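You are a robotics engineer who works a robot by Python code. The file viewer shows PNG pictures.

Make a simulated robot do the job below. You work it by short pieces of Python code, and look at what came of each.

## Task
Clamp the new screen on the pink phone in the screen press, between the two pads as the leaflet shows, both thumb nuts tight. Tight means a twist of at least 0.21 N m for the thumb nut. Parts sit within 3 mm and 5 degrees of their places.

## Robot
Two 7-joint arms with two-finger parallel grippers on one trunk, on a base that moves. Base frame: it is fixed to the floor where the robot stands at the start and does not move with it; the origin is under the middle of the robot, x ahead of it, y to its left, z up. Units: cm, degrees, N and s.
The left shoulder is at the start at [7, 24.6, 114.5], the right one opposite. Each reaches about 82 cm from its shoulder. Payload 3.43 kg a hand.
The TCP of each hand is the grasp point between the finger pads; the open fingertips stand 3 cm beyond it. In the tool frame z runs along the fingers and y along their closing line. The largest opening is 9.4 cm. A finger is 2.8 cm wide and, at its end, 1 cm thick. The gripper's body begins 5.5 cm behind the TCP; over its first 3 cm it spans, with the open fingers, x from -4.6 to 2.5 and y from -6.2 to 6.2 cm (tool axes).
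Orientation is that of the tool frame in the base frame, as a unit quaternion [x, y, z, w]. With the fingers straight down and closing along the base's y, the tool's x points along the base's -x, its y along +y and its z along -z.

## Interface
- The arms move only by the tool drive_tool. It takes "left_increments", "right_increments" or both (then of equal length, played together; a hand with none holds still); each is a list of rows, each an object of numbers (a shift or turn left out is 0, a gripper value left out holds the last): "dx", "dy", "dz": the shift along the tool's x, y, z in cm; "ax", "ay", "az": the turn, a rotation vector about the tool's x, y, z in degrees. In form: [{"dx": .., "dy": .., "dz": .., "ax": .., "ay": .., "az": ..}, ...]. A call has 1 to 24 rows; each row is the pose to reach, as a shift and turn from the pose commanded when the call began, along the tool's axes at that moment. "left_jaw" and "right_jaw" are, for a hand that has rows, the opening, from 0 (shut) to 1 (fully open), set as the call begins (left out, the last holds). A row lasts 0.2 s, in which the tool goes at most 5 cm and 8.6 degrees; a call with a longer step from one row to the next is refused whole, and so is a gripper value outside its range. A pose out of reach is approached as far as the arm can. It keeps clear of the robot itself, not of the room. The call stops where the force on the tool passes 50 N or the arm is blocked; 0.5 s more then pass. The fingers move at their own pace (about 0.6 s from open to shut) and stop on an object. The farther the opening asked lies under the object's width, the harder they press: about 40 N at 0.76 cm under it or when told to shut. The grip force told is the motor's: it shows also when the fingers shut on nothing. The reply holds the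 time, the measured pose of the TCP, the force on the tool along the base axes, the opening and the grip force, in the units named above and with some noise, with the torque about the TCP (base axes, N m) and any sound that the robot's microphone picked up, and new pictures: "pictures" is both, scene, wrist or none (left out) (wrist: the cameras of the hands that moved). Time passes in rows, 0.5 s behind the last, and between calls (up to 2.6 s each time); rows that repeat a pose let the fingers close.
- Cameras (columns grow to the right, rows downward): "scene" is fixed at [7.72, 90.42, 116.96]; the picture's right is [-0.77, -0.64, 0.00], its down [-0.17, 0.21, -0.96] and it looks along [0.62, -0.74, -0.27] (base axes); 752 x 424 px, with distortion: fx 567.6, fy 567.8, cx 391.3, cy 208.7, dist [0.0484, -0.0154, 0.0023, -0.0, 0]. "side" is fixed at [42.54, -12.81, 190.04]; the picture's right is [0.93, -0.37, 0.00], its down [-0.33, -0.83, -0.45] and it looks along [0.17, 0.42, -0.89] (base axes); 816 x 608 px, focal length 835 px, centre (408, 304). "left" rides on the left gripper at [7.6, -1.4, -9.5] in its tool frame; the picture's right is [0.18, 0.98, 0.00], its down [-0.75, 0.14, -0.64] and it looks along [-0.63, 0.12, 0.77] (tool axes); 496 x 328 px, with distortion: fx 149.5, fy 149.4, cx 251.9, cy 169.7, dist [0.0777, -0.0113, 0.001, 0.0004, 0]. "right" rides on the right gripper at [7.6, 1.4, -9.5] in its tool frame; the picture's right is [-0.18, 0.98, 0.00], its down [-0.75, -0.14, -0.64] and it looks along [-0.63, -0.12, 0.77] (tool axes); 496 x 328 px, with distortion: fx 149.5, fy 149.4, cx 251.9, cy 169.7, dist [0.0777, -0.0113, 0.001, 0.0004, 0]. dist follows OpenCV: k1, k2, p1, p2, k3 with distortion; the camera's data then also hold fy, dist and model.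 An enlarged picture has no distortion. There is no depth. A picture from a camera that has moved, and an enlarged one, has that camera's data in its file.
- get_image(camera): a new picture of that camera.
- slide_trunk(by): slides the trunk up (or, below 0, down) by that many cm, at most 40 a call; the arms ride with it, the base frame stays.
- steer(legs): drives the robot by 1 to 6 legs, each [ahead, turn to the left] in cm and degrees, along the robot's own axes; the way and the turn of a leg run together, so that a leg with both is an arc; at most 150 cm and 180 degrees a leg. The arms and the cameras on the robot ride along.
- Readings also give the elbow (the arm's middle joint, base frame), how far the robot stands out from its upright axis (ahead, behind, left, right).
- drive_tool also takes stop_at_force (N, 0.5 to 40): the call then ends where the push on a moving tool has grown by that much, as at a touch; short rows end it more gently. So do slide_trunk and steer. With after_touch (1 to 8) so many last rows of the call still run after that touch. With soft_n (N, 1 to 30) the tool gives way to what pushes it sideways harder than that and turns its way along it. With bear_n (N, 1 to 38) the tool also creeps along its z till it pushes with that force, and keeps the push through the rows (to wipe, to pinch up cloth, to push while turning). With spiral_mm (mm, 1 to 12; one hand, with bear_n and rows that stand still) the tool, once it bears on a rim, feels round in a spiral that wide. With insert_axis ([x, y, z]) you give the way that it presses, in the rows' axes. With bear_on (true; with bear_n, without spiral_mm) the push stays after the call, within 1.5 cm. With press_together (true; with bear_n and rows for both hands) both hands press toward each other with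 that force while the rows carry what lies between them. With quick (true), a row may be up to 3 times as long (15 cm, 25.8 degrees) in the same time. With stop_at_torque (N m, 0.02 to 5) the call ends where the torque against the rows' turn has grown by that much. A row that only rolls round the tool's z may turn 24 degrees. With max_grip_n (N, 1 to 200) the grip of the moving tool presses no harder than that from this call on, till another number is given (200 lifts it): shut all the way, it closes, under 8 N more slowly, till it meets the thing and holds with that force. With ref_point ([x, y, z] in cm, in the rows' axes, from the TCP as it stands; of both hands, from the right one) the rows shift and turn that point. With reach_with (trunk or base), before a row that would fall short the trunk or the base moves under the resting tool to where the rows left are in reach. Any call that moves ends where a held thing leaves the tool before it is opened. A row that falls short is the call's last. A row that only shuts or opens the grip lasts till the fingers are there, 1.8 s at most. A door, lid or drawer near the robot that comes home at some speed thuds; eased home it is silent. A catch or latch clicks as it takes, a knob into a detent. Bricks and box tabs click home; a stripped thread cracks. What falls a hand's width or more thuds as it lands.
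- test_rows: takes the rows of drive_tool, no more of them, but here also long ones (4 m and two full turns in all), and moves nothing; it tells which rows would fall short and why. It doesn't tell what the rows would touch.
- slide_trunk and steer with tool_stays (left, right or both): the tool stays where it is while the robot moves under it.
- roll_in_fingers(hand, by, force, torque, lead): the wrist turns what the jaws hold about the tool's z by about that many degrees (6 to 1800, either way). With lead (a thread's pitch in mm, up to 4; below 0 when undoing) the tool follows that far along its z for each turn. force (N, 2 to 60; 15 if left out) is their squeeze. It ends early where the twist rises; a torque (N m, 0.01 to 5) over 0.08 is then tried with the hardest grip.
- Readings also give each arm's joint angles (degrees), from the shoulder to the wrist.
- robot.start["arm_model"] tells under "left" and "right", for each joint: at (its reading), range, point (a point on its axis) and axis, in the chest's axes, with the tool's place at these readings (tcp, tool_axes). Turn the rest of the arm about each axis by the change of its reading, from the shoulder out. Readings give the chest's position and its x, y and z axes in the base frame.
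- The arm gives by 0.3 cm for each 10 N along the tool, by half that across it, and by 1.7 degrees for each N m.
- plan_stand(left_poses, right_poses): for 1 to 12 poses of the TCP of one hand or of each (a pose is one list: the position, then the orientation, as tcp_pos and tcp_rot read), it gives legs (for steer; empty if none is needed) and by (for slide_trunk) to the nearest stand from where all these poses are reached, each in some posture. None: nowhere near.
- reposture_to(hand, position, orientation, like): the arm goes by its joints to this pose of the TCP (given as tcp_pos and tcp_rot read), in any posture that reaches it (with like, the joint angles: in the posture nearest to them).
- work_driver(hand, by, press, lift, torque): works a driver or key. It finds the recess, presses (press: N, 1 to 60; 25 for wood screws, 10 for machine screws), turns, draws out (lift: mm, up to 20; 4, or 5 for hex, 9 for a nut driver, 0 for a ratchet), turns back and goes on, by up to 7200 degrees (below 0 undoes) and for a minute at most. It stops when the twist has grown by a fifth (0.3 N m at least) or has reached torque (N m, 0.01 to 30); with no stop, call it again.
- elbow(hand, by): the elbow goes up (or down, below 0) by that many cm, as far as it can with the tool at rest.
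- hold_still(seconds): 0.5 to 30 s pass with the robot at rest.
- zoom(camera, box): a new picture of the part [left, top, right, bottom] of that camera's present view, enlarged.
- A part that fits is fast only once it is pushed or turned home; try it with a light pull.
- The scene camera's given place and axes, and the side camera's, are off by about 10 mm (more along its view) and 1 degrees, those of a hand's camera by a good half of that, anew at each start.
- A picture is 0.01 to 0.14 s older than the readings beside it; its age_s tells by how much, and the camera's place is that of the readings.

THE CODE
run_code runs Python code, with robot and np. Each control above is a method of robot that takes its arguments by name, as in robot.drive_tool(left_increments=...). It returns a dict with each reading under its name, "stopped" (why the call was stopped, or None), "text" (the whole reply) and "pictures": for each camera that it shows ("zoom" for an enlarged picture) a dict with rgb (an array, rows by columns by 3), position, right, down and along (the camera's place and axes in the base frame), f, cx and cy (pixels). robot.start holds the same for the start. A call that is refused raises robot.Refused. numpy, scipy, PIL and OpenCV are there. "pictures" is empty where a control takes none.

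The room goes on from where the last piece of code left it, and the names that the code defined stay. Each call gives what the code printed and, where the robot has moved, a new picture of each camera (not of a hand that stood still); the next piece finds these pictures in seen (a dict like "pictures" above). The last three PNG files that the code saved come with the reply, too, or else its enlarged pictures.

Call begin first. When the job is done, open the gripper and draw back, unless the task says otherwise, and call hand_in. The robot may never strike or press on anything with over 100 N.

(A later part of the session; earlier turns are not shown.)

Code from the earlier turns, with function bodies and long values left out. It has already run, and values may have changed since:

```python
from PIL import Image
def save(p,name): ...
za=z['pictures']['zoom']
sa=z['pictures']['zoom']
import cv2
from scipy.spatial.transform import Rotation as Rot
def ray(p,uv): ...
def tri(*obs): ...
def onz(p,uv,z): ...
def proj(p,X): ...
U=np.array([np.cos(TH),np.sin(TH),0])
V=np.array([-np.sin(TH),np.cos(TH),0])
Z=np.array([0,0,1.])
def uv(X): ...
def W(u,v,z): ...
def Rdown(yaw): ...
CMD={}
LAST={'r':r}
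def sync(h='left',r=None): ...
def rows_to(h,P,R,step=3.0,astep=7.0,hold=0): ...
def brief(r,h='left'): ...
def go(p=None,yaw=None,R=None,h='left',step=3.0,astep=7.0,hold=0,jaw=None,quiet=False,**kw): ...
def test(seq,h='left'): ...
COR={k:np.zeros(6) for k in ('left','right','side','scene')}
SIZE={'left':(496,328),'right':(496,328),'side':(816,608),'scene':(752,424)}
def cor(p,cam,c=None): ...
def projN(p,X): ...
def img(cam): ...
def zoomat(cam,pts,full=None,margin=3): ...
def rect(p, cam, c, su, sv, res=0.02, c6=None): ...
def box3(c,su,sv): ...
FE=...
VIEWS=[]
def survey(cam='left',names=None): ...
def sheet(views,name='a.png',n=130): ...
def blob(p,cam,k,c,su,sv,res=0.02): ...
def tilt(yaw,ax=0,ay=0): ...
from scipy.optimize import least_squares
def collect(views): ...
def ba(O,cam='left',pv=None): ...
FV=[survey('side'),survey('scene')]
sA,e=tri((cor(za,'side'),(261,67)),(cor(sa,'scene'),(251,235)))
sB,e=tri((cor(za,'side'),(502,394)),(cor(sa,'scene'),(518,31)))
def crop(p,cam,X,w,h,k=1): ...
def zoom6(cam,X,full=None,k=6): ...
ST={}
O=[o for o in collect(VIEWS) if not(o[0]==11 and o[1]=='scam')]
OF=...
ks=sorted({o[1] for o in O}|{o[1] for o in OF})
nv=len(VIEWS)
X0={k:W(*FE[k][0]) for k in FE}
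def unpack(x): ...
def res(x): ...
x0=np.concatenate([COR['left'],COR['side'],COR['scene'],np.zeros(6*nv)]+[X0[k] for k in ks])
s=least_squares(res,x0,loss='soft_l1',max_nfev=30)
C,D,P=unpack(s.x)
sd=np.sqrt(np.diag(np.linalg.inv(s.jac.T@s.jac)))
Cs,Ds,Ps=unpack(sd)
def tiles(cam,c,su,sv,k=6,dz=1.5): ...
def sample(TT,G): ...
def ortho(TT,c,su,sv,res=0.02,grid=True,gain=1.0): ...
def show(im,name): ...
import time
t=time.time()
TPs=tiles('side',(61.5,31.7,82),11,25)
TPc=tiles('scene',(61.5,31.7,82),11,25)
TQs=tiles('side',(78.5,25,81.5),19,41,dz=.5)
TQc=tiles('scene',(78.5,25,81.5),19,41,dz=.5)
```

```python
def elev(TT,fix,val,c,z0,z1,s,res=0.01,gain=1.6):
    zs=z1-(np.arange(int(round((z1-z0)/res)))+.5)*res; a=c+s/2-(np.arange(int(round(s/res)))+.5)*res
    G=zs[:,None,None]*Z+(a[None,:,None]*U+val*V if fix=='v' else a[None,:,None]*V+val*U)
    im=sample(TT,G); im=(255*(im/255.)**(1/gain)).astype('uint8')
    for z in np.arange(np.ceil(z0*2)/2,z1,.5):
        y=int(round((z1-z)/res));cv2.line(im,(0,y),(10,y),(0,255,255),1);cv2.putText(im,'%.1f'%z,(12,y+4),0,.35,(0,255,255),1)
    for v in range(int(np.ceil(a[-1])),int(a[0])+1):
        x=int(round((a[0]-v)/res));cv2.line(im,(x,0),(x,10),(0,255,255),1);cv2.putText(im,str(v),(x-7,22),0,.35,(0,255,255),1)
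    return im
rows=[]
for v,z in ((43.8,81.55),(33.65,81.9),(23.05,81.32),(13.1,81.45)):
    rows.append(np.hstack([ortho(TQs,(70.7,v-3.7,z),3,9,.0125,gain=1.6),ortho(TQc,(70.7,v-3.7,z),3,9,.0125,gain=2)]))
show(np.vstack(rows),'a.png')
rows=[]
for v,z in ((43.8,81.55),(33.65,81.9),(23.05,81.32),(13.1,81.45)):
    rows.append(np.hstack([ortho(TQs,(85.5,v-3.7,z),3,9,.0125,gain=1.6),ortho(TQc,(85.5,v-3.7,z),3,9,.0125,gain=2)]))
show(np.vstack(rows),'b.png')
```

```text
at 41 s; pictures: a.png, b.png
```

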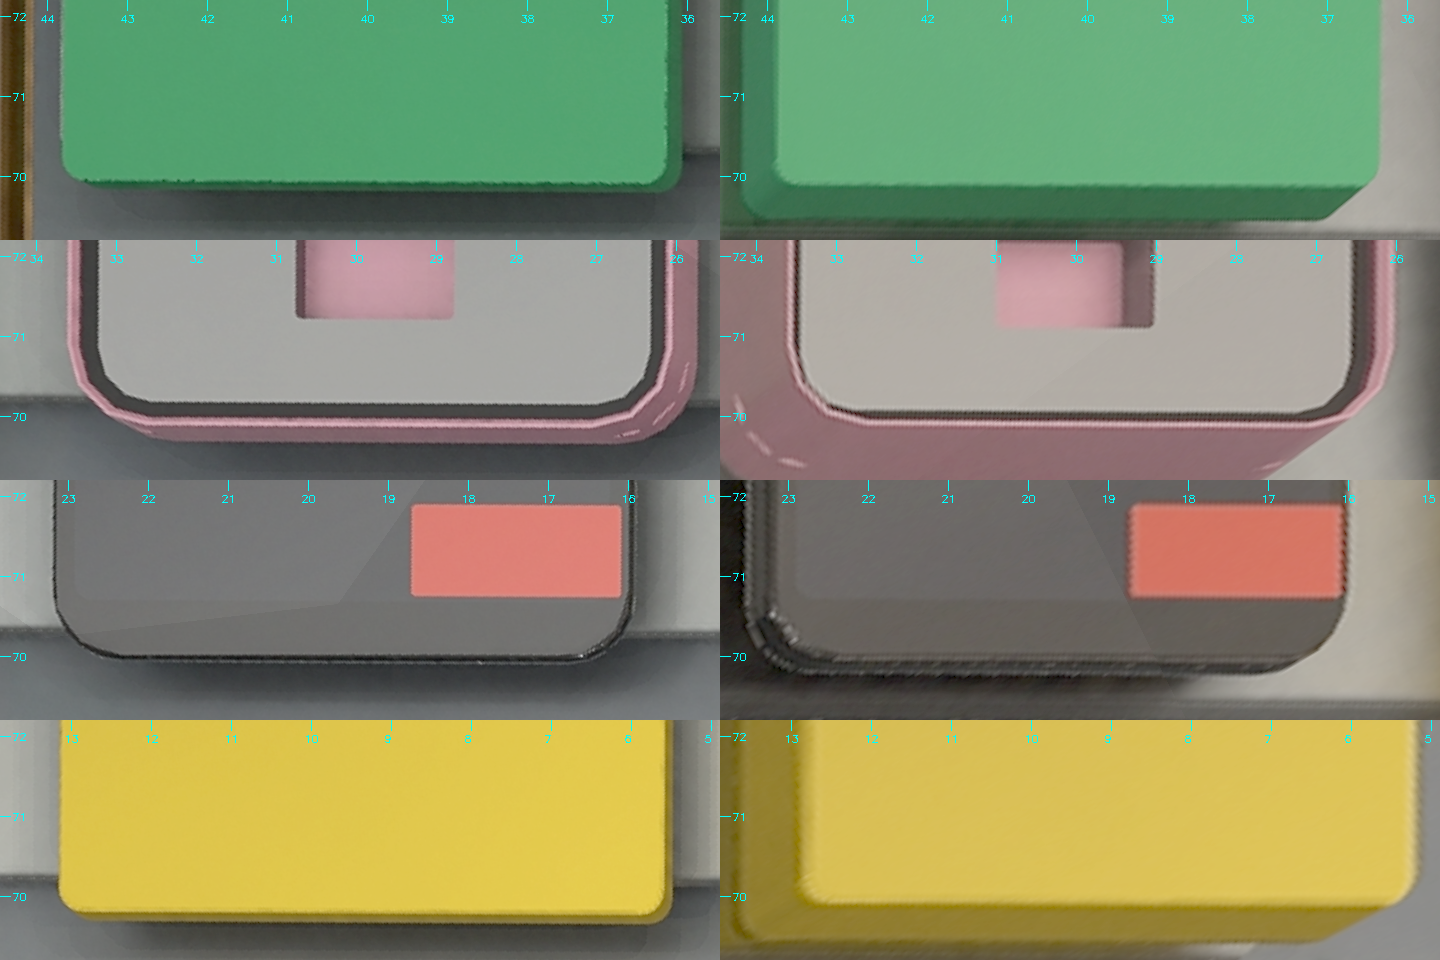

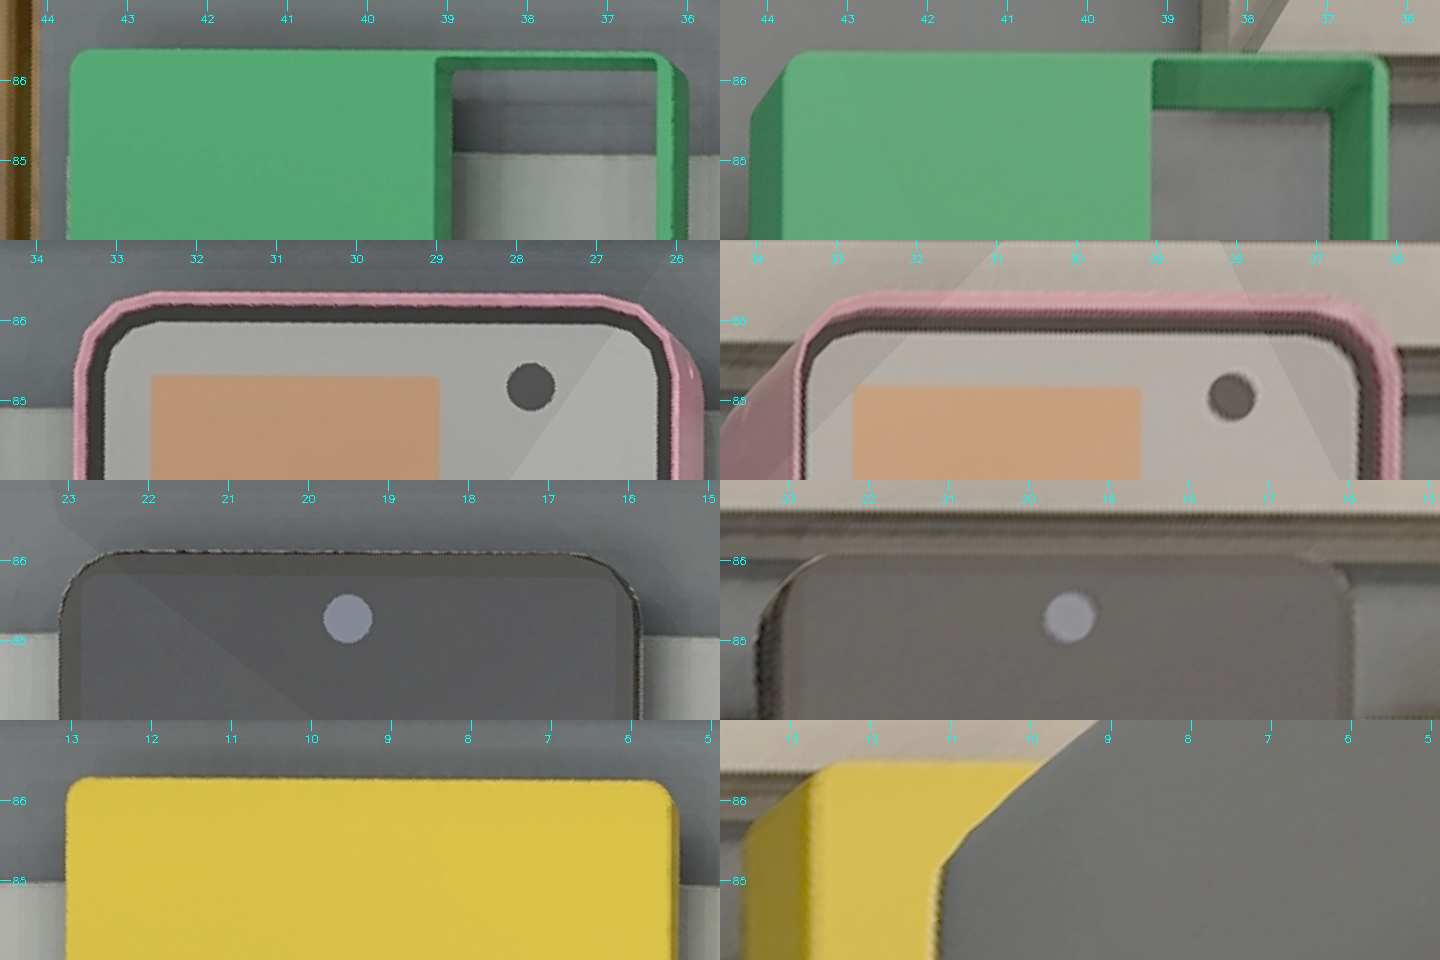

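```python
YO=-0.33
go((58,38,96),-45,quiet=True)
go((61.52,31.67,92),-90+YO,jaw=0.86,quiet=True)
go((61.52,31.67,87),hold=3)
X=W(57.5,31.67,85)
p1=zoom6('scene',X);p2=zoom6('scene',W(65.5,31.67,85));p3=zoom6('side',W(61.5,31.67,85))
save(p1,'a.png');save(p2,'b.png');save(p3,'c.png')
```

```text
t46.3 left uvz [61.45 31.59 86.98] ypr [-90.29   0.18   0.14] F [ 0.7  0.  -0.4] T [ 0.03  0.03 -0.04] w 8.1 g 0.1 stop None
   | left joints allow a turn about the tool's z of: [150.0, -120.0]
at 46 s; pictures: scene, left, side, a.png, b.png, c.png
```

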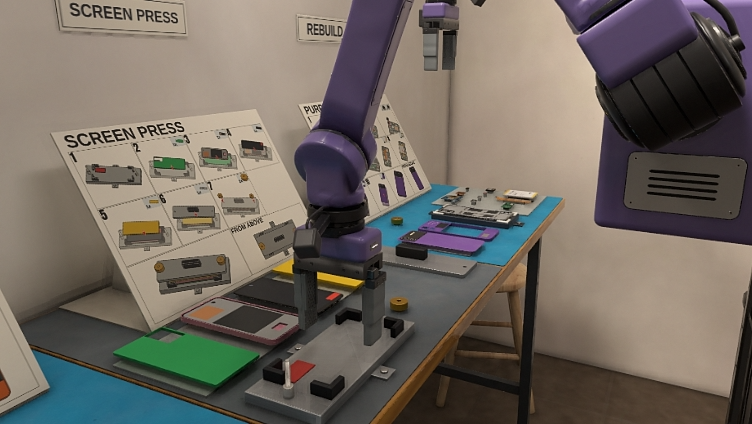

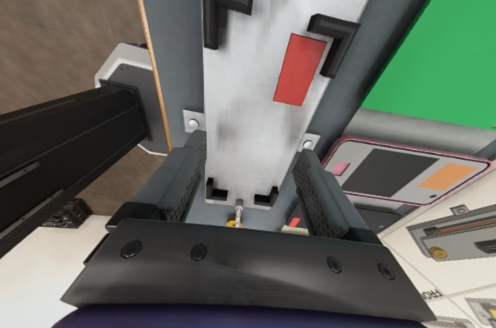

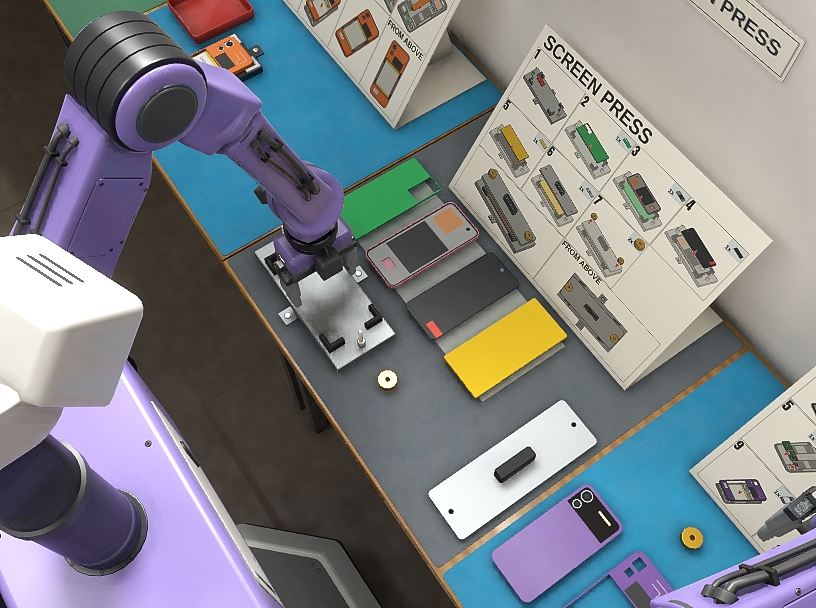

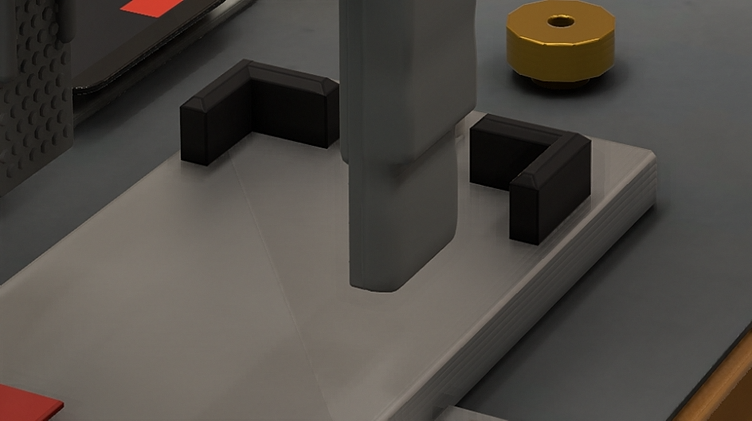

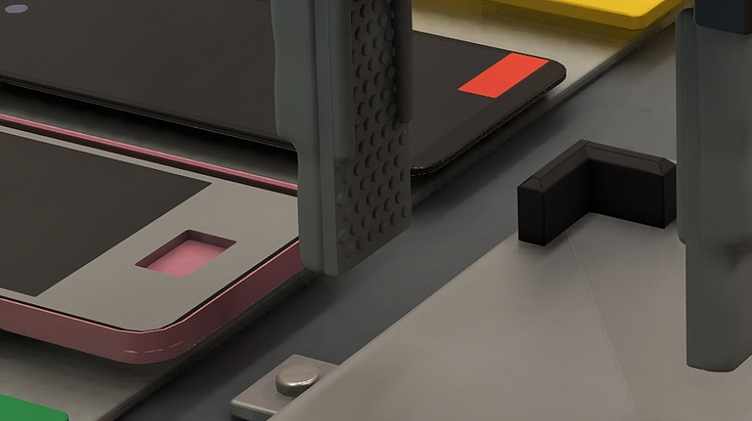

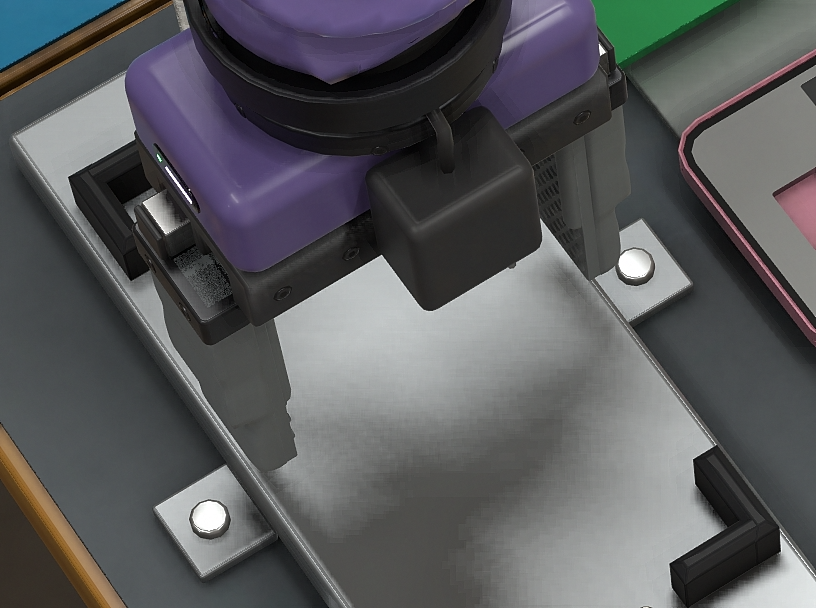

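```python
go((61.52,31.67,85.3),hold=1)
def cur(h='left'): return uv(CMD[h][0])
def mv(du=0,dv=0,dz=0,h='left',**kw): return go(tuple(cur(h)+[du,dv,dz]),h=h,**kw)
def creep(dz,n,fmax=2.5,h='left',hold=3):
    F0=np.array(robot.hold_still(seconds=1)[h+'_force'])
    for i in range(n):
        r=mv(dz=dz,h=h,hold=hold,quiet=True)
        F=np.array(r[h+'_force'])-F0
        print('cmd',cur(h),'meas',uv(r[h+'_tcp_pos']),'F',uv(F),'T',uv(r[h+'_wrist_torque']))
        if np.linalg.norm(F)>fmax or r['stopped']: break
    return r
r=creep(-0.1,14,fmax=5)
p1=zoom6('scene',W(57.5,31.67,82));p2=zoom6('scene',W(65.5,31.67,82));p3=zoom6('side',W(61.5,31.67,82))
save(p1,'a.png');save(p2,'b.png');save(p3,'c.png'); rT=r
mv(dz=2)
```

```text
t47.3 left uvz [61.5  31.58 85.18] ypr [-90.29   0.2    0.3 ] F [ 0.9 -0.2 -1.1] T [ 0.01 -0.02  0.04] w 8.1 g 0.1 stop None
   | left joints allow a turn about the tool's z of: [150.0, -140.0]
cmd [61.52 31.67 85.2 ] meas [61.47 31.58 85.09] F [-1.31  0.1   0.8 ] T [ 0.03 -0.01  0.02]
cmd [61.52 31.67 85.1 ] meas [61.46 31.62 85.01] F [-0.41 -0.42  0.1 ] T [ 0.04  0.02 -0.01]
cmd [61.52 31.67 85.  ] meas [61.6  31.6  84.99] F [-1.21 -0.33  0.2 ] T [ 0.03 -0.02 -0.02]
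cmd [61.52 31.67 84.9 ] meas [61.46 31.64 84.84] F [-0.34 -0.13  0.  ] T [0. 0. 0.]
cmd [61.52 31.67 84.8 ] meas [61.65 31.53 84.83] F [-1.19  0.18 -0.7 ] T [0.   0.   0.02]
cmd [61.52 31.67 84.7 ] meas [61.55 31.43 84.65] F [-1.54 -0.87  0.  ] T [-0.01  0.03  0.01]
cmd [61.52 31.67 84.6 ] meas [61.55 31.43 84.65] F [-1.19 -0.24  0.2 ] T [ 0.02 -0.    0.02]
cmd [61.52 31.67 84.5 ] meas [61.57 31.51 84.4 ] F [-1.    0.54  0.1 ] T [-0.01  0.   -0.01]
cmd [61.52 31.67 84.4 ] meas [61.63 31.66 84.55] F [-0.73 -0.03  2.1 ] T [-0.    0.08  0.  ]
cmd [61.52 31.67 84.3 ] meas [61.63 31.66 84.54] F [-0.41 -0.01  3.6 ] T [-0.01  0.09 -0.02]
cmd [61.52 31.67 84.2 ] meas [61.62 31.67 84.54] F [-0.45  0.72  6.4 ] T [-0.06  0.12  0.  ]
t59.0 left uvz [61.56 31.66 86.17] ypr [-90.29   0.18   0.14] F [ 0.  -0.2  0.1] T [-0.01 -0.01  0.02] w 8.1 g 0.1 stop None
   | left joints allow a turn about the tool's z of: [150.0, -130.0]
at 59 s; pictures: scene, left, side, a.png, b.png, c.png
```

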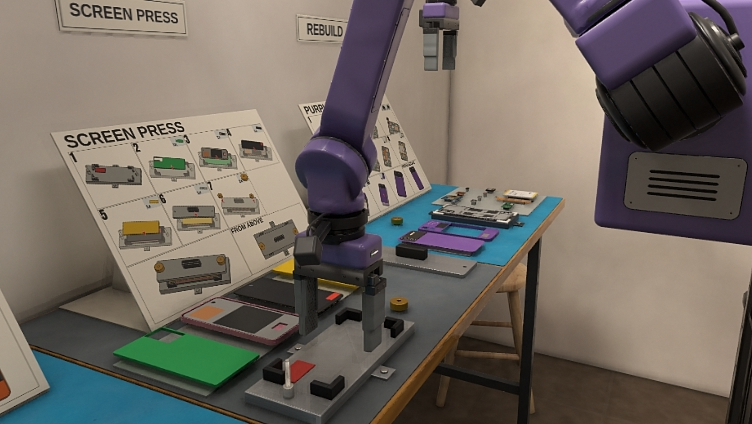

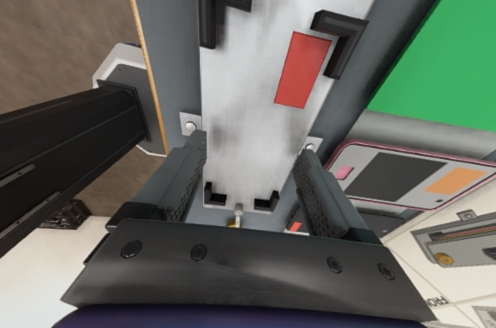

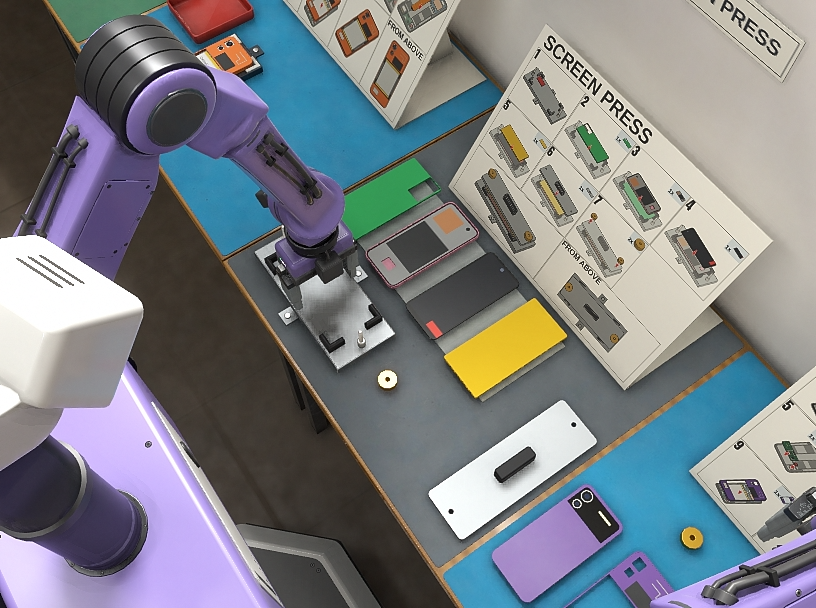

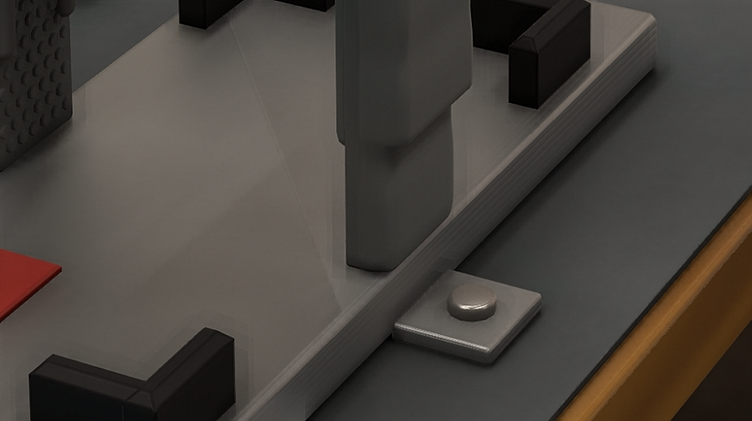

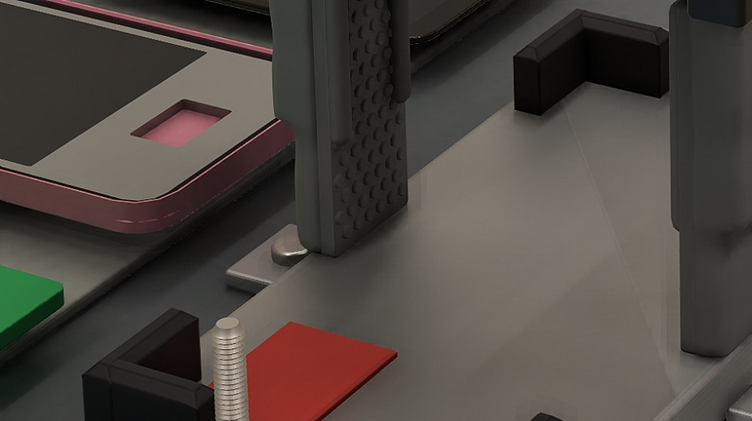

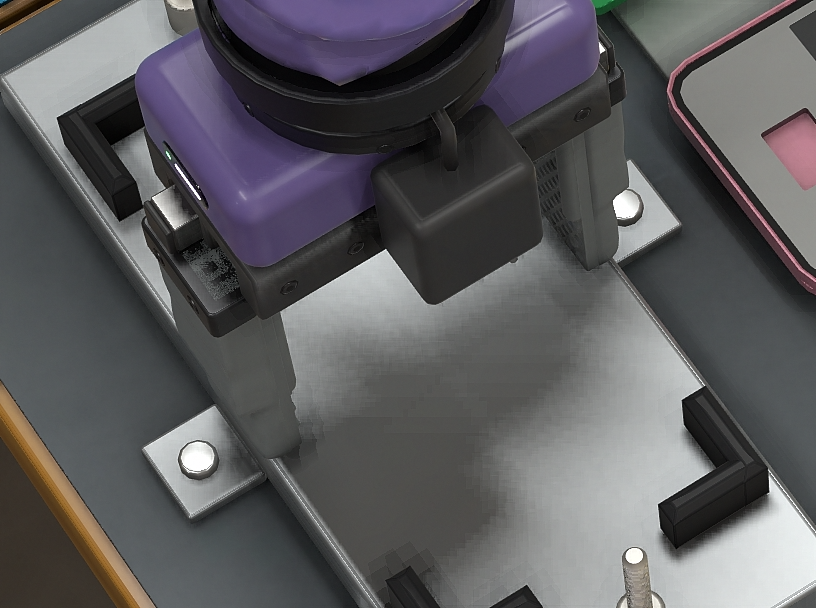

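```python
for p,cam,q in ((p1,'scene',(346,265)),(p2,'scene',(335,257)),(p2,'scene',(408,204)),(p3,'side',(300,447)),(p3,'side',(589,269))):
    print(cam,uv(onz(cor(p,cam),q,81.45)))
go((61.52,31.67,91),quiet=True)
go((70,36,92),-135,quiet=True)
go((78.15,40.0,90),-180+YO,jaw=0.92,quiet=True)
go((78.15,40.0,86),hold=3)
p1=zoom6('scene',W(78.15,40,82),k=3.5);p3=zoom6('side',W(78.15,40,82),k=4)
save(p1,'a.png');save(p3,'c.png')
```

```text
scene [57.5  32.92 81.45]
scene [65.74 32.85 81.45]
scene [65.65 30.24 81.45]
side [57.39 30.14 81.45]
side [65.78 30.21 81.45]
t64.9 left uvz [78.19 40.07 85.86] ypr [179.89   0.24   0.09] F [0.7 0.3 0.4] T [-0.02  0.01  0.  ] w 8.6 g 0.0 stop None
   | left joints allow a turn about the tool's z of: [30.0, -360.0]
at 65 s; pictures: scene, left, side, a.png, c.png
```

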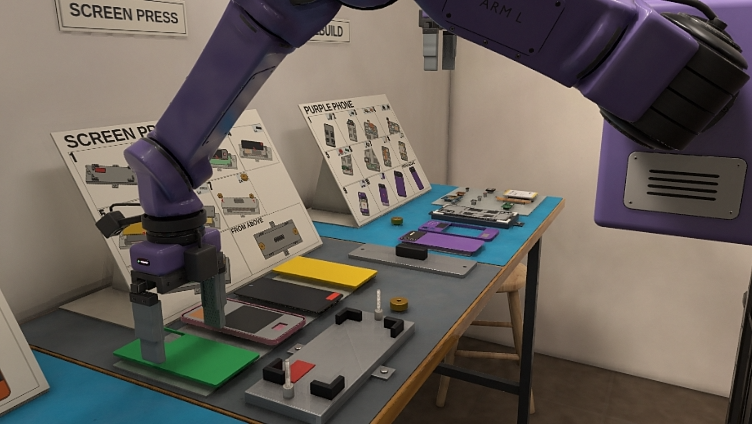

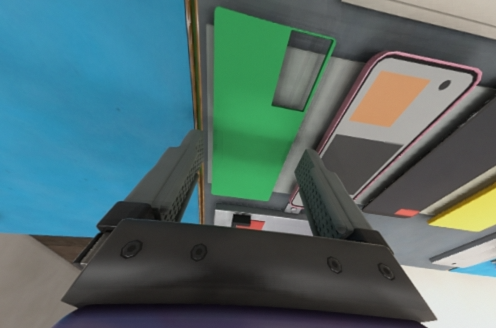

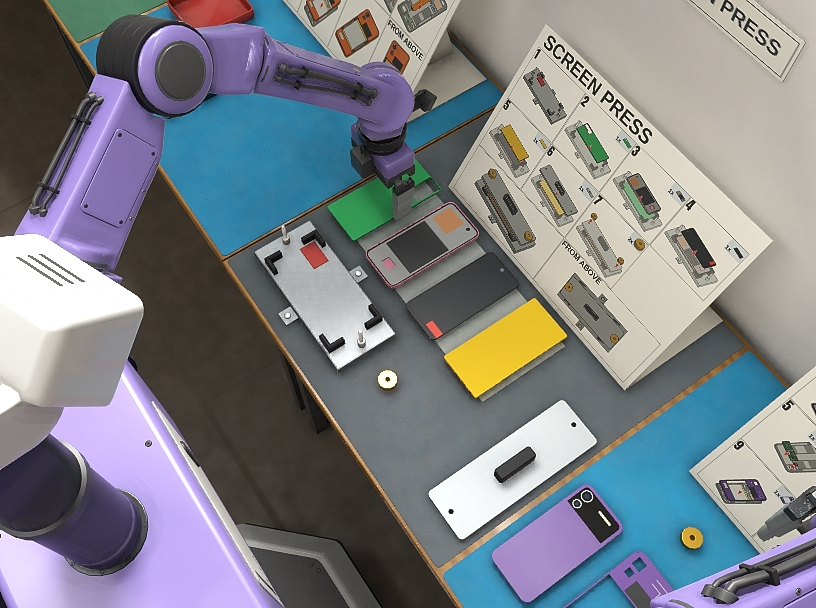

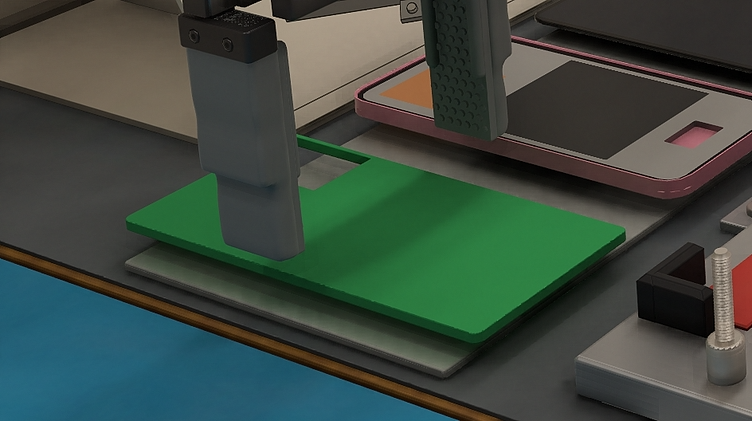

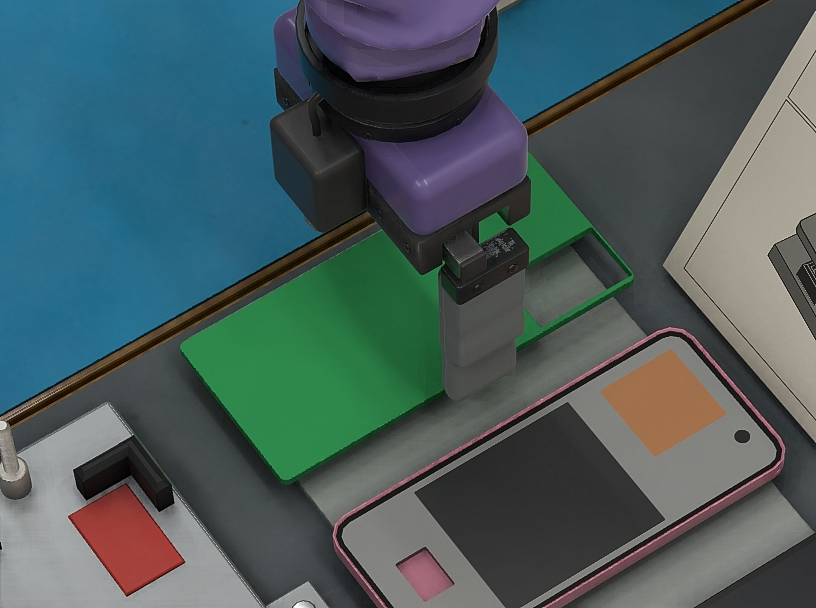

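```python
def meas(h='left'): return uv(LAST['r'][h+'_tcp_pos'])
def settle(p,tol=0.05,n=5,h='left',g=0.7):
    p=np.array(p,float)
    for i in range(n):
        e=p-meas(h)
        if np.all(abs(e)<=tol): break
        mv(*(e*g),h=h,hold=2,quiet=True)
    print('settled cmd',cur(h),'meas',meas(h),i)
def grip(jaw,n=None,h='left',rows=8):
    kw={} if n is None else {'max_grip_n':n}
    return go(h=h,jaw=jaw,hold=rows,**kw)
go((78.15,40.0,84.3),step=.6,hold=2,stop_at_force=6)
settle((78.15,40.0,84.22))
grip(0,15)
p1=zoom6('scene',W(78.15,43.7,81.5));save(p1,'a.png')
p1=zoom6('scene',W(78.15,36.2,81.5));save(p1,'b.png')
```

```text
t66.1 left uvz [78.09 40.04 84.31] ypr [179.89   0.24   0.09] F [-0.1  0.2  0.1] T [ 0.02  0.   -0.02] w 8.6 g 0.1 stop None
   | left joints allow a turn about the tool's z of: [30.0, -360.0]
settled cmd [78.08 40.05 84.28] meas [78.13 40.   84.3 ] 4
t72.5 left uvz [78.15 40.   84.27] ypr [179.89   0.24   0.09] F [ 0.3 -1.   0.2] T [ 0.   -0.02  0.02] w 7.53 g 12.3 stop None
   | left joints allow a turn about the tool's z of: [30.0, -360.0]
at 73 s; pictures: scene, left, side, a.png, b.png
```

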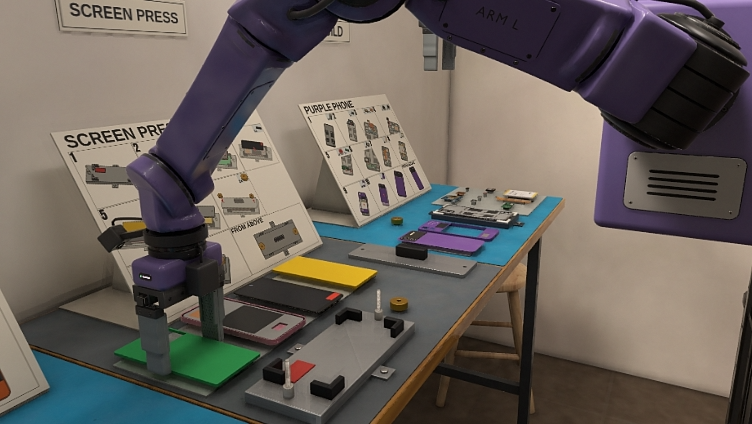

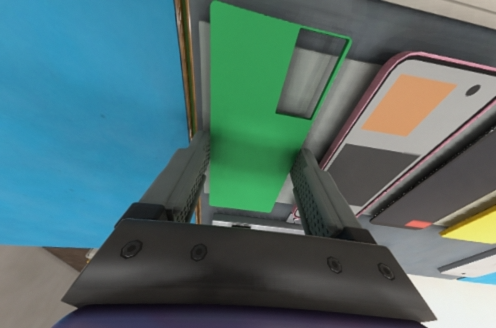

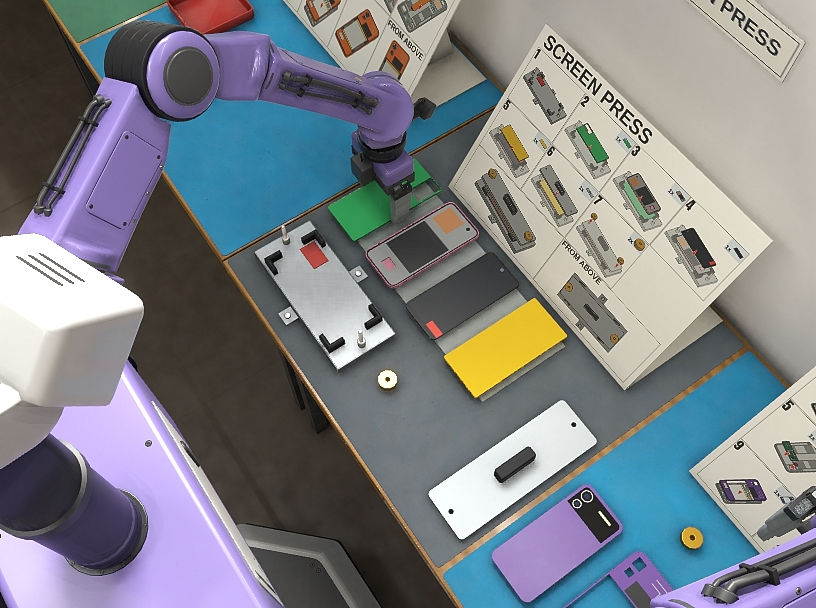

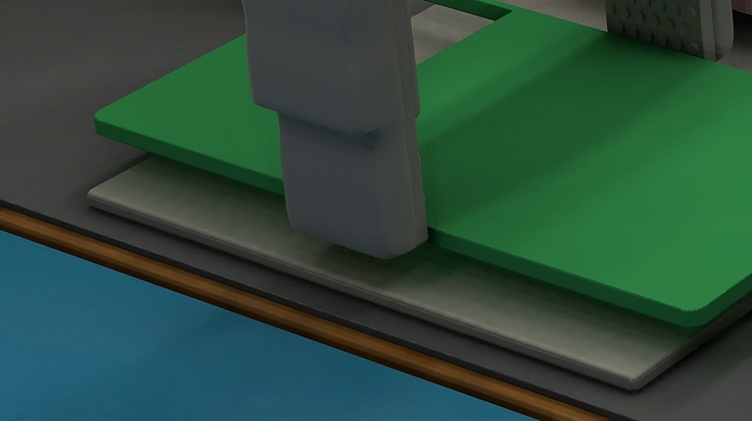

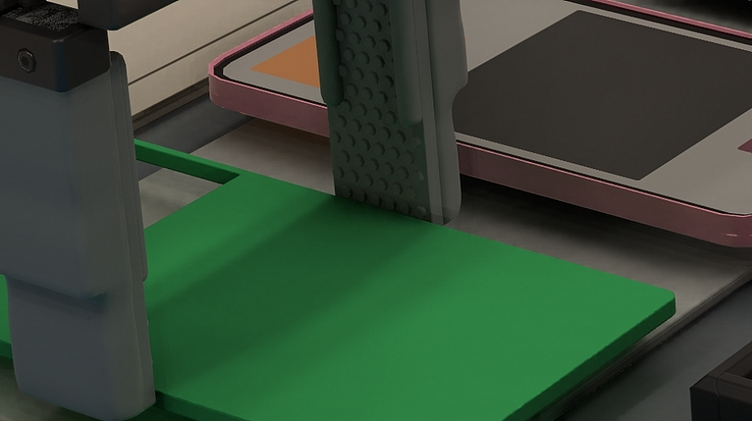

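```python
mv(dz=1.5,step=.5,hold=1)
mv(dz=5.5,step=1.5,hold=1)
go((70,36,91),-135,step=2,astep=5,quiet=True)
go((61.52,31.67,91),-90+YO,step=2,astep=5,hold=1)
go((61.52,31.67,86.6),step=1,hold=3)
TS=tiles('side',(61.5,25,83),10,6);TC=tiles('scene',(61.5,31.7,83),10,19)
zt=meas()[2]-84.27+81.52;print(zt)
show(np.hstack([ortho(TS,(61.5,25,zt),10,6,.0125,gain=1.5),ortho(TC,(61.5,25,zt),10,6,.0125,gain=1.8),ortho(TC,(61.5,38.5,zt),10,6,.0125,gain=1.8)]),'a.png')
```

```text
t73.7 left uvz [78.11 39.99 85.68] ypr [179.89   0.24   0.09] F [ 0.5  0.3 -0.1] T [ 0.05 -0.05  0.04] w 7.53 g 12.4 stop None
   | left joints allow a turn about the tool's z of: [30.0, -360.0]
t75.2 left uvz [78.03 40.02 91.22] ypr [179.9    0.1   -0.13] F [ 0.   0.4 -0.3] T [ 0.02 -0.01 -0.03] w 7.53 g 12.1 stop None
   | left joints allow a turn about the tool's z of: [30.0, -360.0]
t80.0 left uvz [61.63 31.64 91.06] ypr [-90.29  -0.2   -0.3 ] F [-0.2  0.3  0.1] T [-0.01 -0.01 -0.01] w 7.53 g 11.9 stop None
   | left joints allow a turn about the tool's z of: [150.0, -110.0]
t81.7 left uvz [61.57 31.63 86.44] ypr [-90.29  -0.2   -0.3 ] F [-0.6  0.5 -0.5] T [ 0.01  0.01 -0.01] w 7.53 g 12.6 stop None
   | left joints allow a turn about the tool's z of: [150.0, -130.0]
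83.69
at 82 s; pictures: scene, left, side, a.png
```

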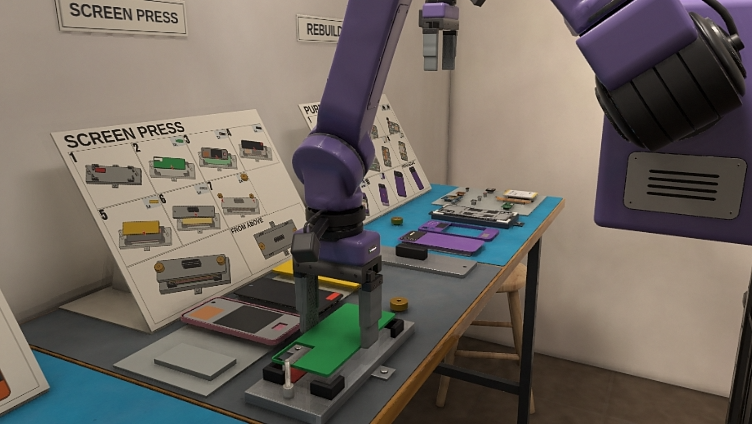

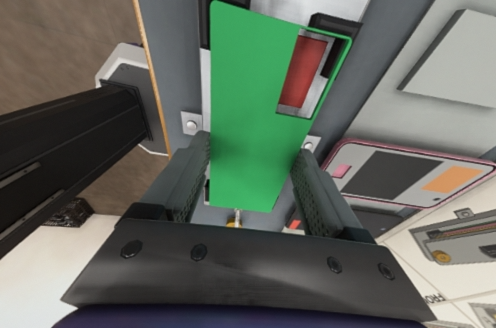

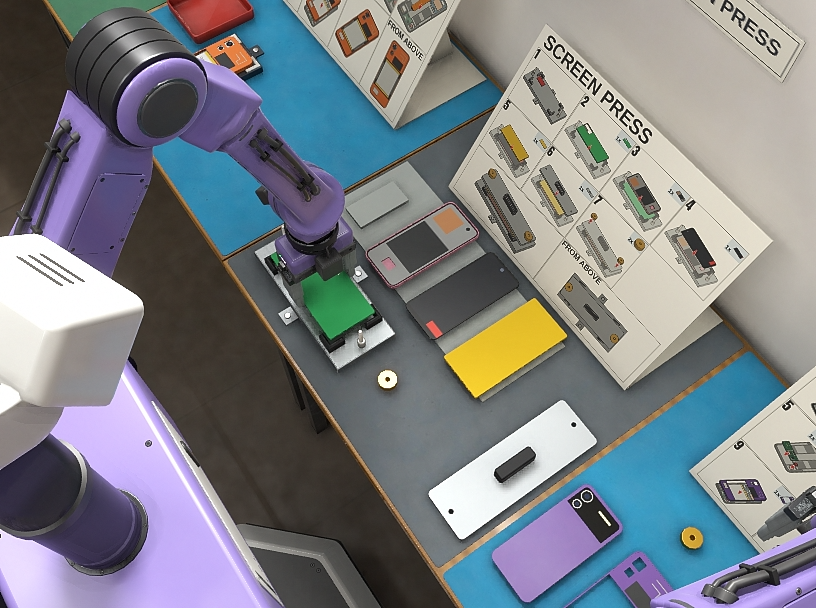

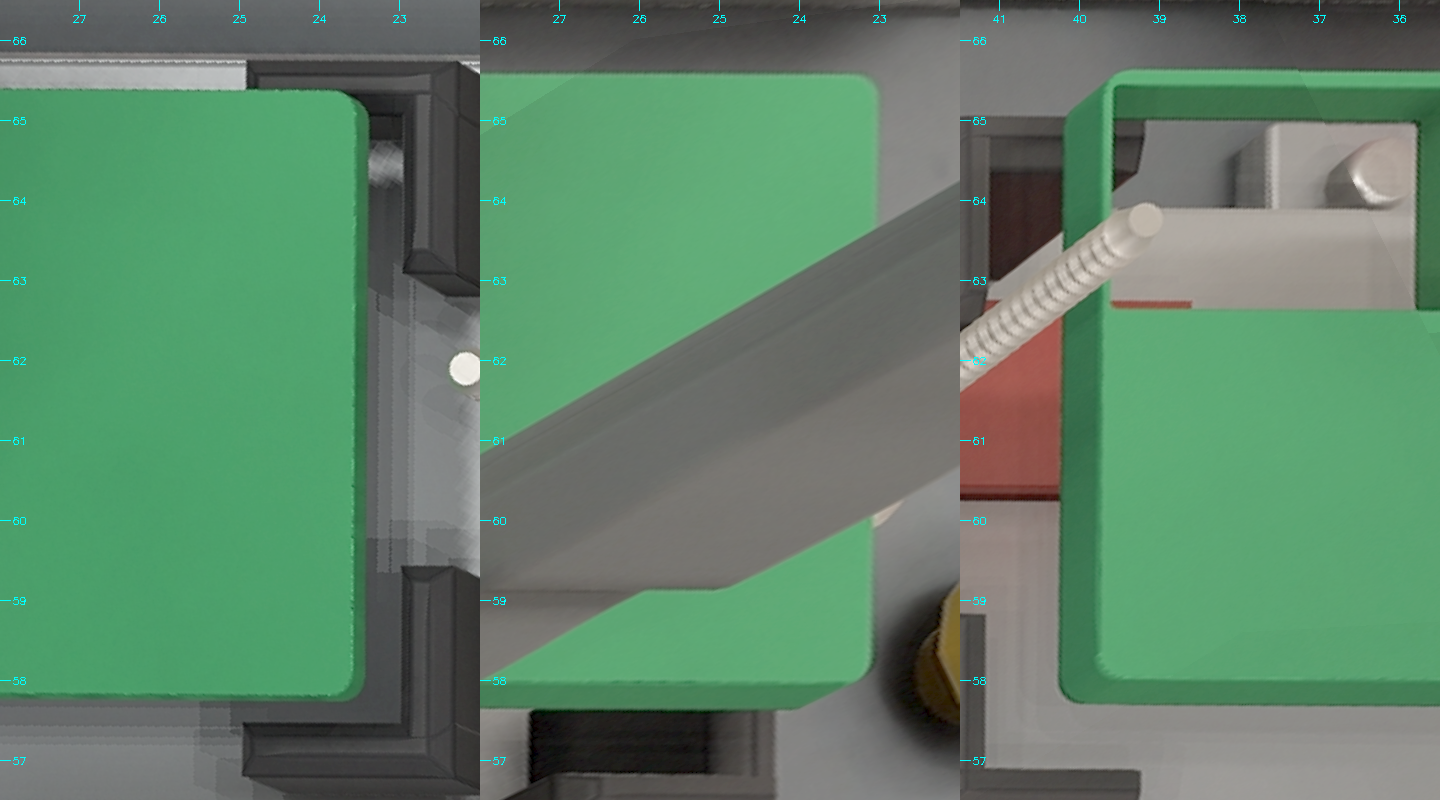

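```python
m=meas(); tgt=np.array([m[0]-0.085,m[1]-0.015])
mv(-0.085,-0.015,-0.3,hold=2)
settle((tgt[0],tgt[1],meas()[2]),tol=0.04)
r=creep(-0.15,5,fmax=2.2)
TS=tiles('side',(61.5,25,83),10,6,dz=.5);TC=tiles('scene',(61.5,31.7,83),10,19,dz=.5)
zt=meas()[2]-84.27+81.52+.19;print(zt)
show(np.hstack([ortho(TS,(61.5,25,zt),10,6,.0125,gain=1.5),ortho(TC,(61.5,25,zt),10,6,.0125,gain=1.8),ortho(TC,(61.5,38.5,zt),10,6,.0125,gain=1.8)]),'a.png')
```

```text
t82.4 left uvz [61.55 31.63 86.19] ypr [-90.29  -0.2   -0.3 ] F [ 0.   0.4 -0.3] T [ 0.   -0.02  0.01] w 7.53 g 11.9 stop None
   | left joints allow a turn about the tool's z of: [150.0, -140.0]
settled cmd [61.42 31.6  86.29] meas [61.51 31.62 86.22] 4
cmd [61.42 31.6  86.14] meas [61.51 31.55 86.05] F [0.32 1.36 0.6 ] T [ 0.03  0.01 -0.02]
cmd [61.42 31.6  85.99] meas [61.49 31.54 85.86] F [1.13 0.87 0.7 ] T [-0.02  0.01  0.02]
cmd [61.42 31.6  85.84] meas [61.61 31.64 85.84] F [ 0.25  1.48 -0.4 ] T [ 0.    0.   -0.01]
cmd [61.42 31.6  85.69] meas [61.41 31.43 85.62] F [ 1.12  1.28 -0.4 ] T [ 0.02 -0.03  0.03]
cmd [61.42 31.6  85.54] meas [61.38 31.56 85.44] F [ 0.44  0.1  -0.2 ] T [-0.02  0.    0.02]
82.88
at 91 s; pictures: scene, left, side, a.png
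```

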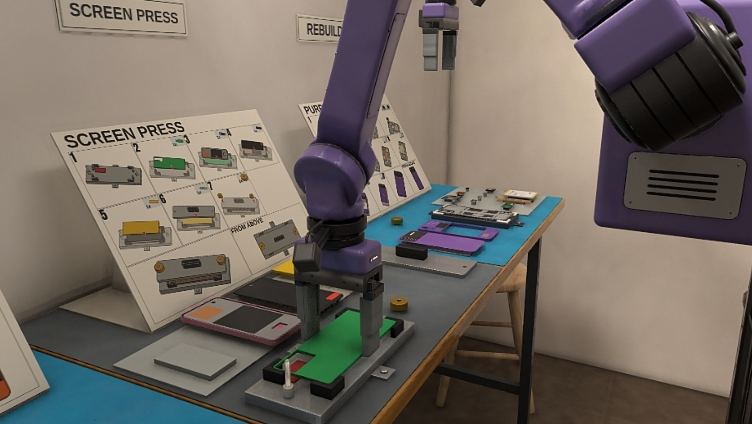

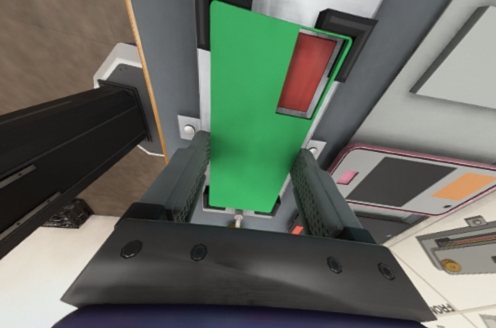

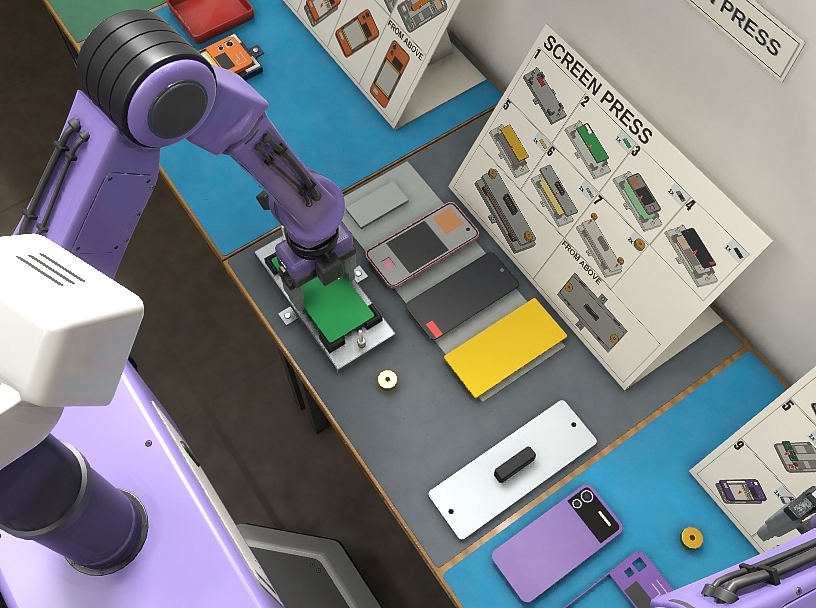

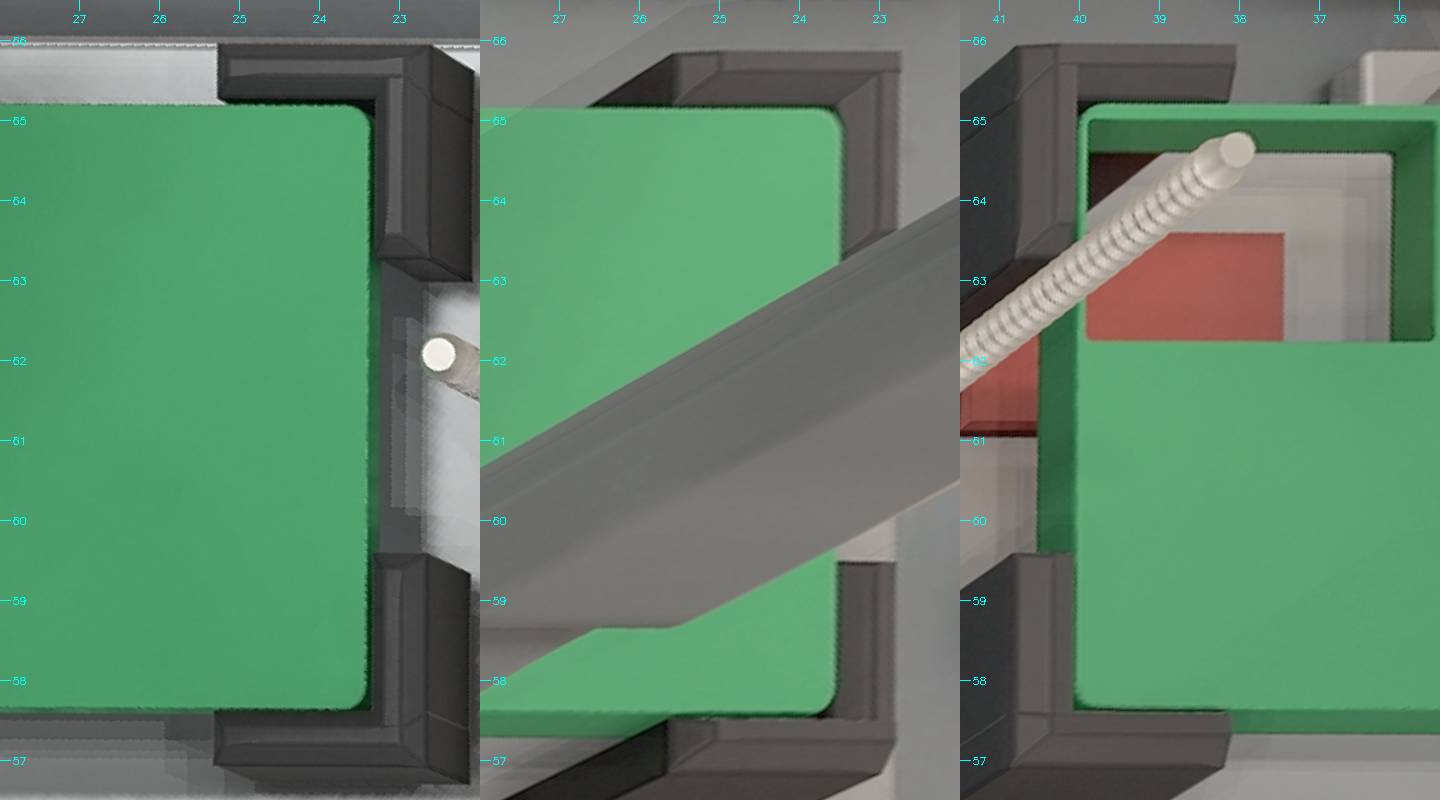

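```python
mv(0.03,0.03,-0.6,step=.2,hold=2,stop_at_force=5)
r=creep(-0.12,8,fmax=2.8)
p1=zoom6('scene',W(59,34,82),k=5);save(p1,'a.png')
```

```text
t93.1 left uvz [61.42 31.57 84.93] ypr [-90.29  -0.2   -0.3 ] F [-0.2 -0.3 -0.2] T [-0.04  0.   -0.01] w 7.53 g 11.9 stop None
   | left joints allow a turn about the tool's z of: [150.0, -150.0]
cmd [61.45 31.63 84.82] meas [61.49 31.7  84.72] F [ 0.51 -0.02  0.3 ] T [-0.02  0.05  0.  ]
cmd [61.45 31.63 84.7 ] meas [61.51 31.68 84.61] F [-0.56  0.23  0.9 ] T [ 0.02 -0.    0.  ]
cmd [61.45 31.63 84.58] meas [61.39 31.59 84.55] F [0.33 0.54 0.4 ] T [0.06 0.03 0.01]
cmd [61.45 31.63 84.46] meas [61.4  31.58 84.54] F [-0.52  0.84  1.7 ] T [ 0.    0.06 -0.03]
cmd [61.45 31.63 84.34] meas [61.4  31.58 84.54] F [0.55 0.59 7.3 ] T [0.24 0.08 0.06]
at 99 s; pictures: scene, left, side, a.png
```

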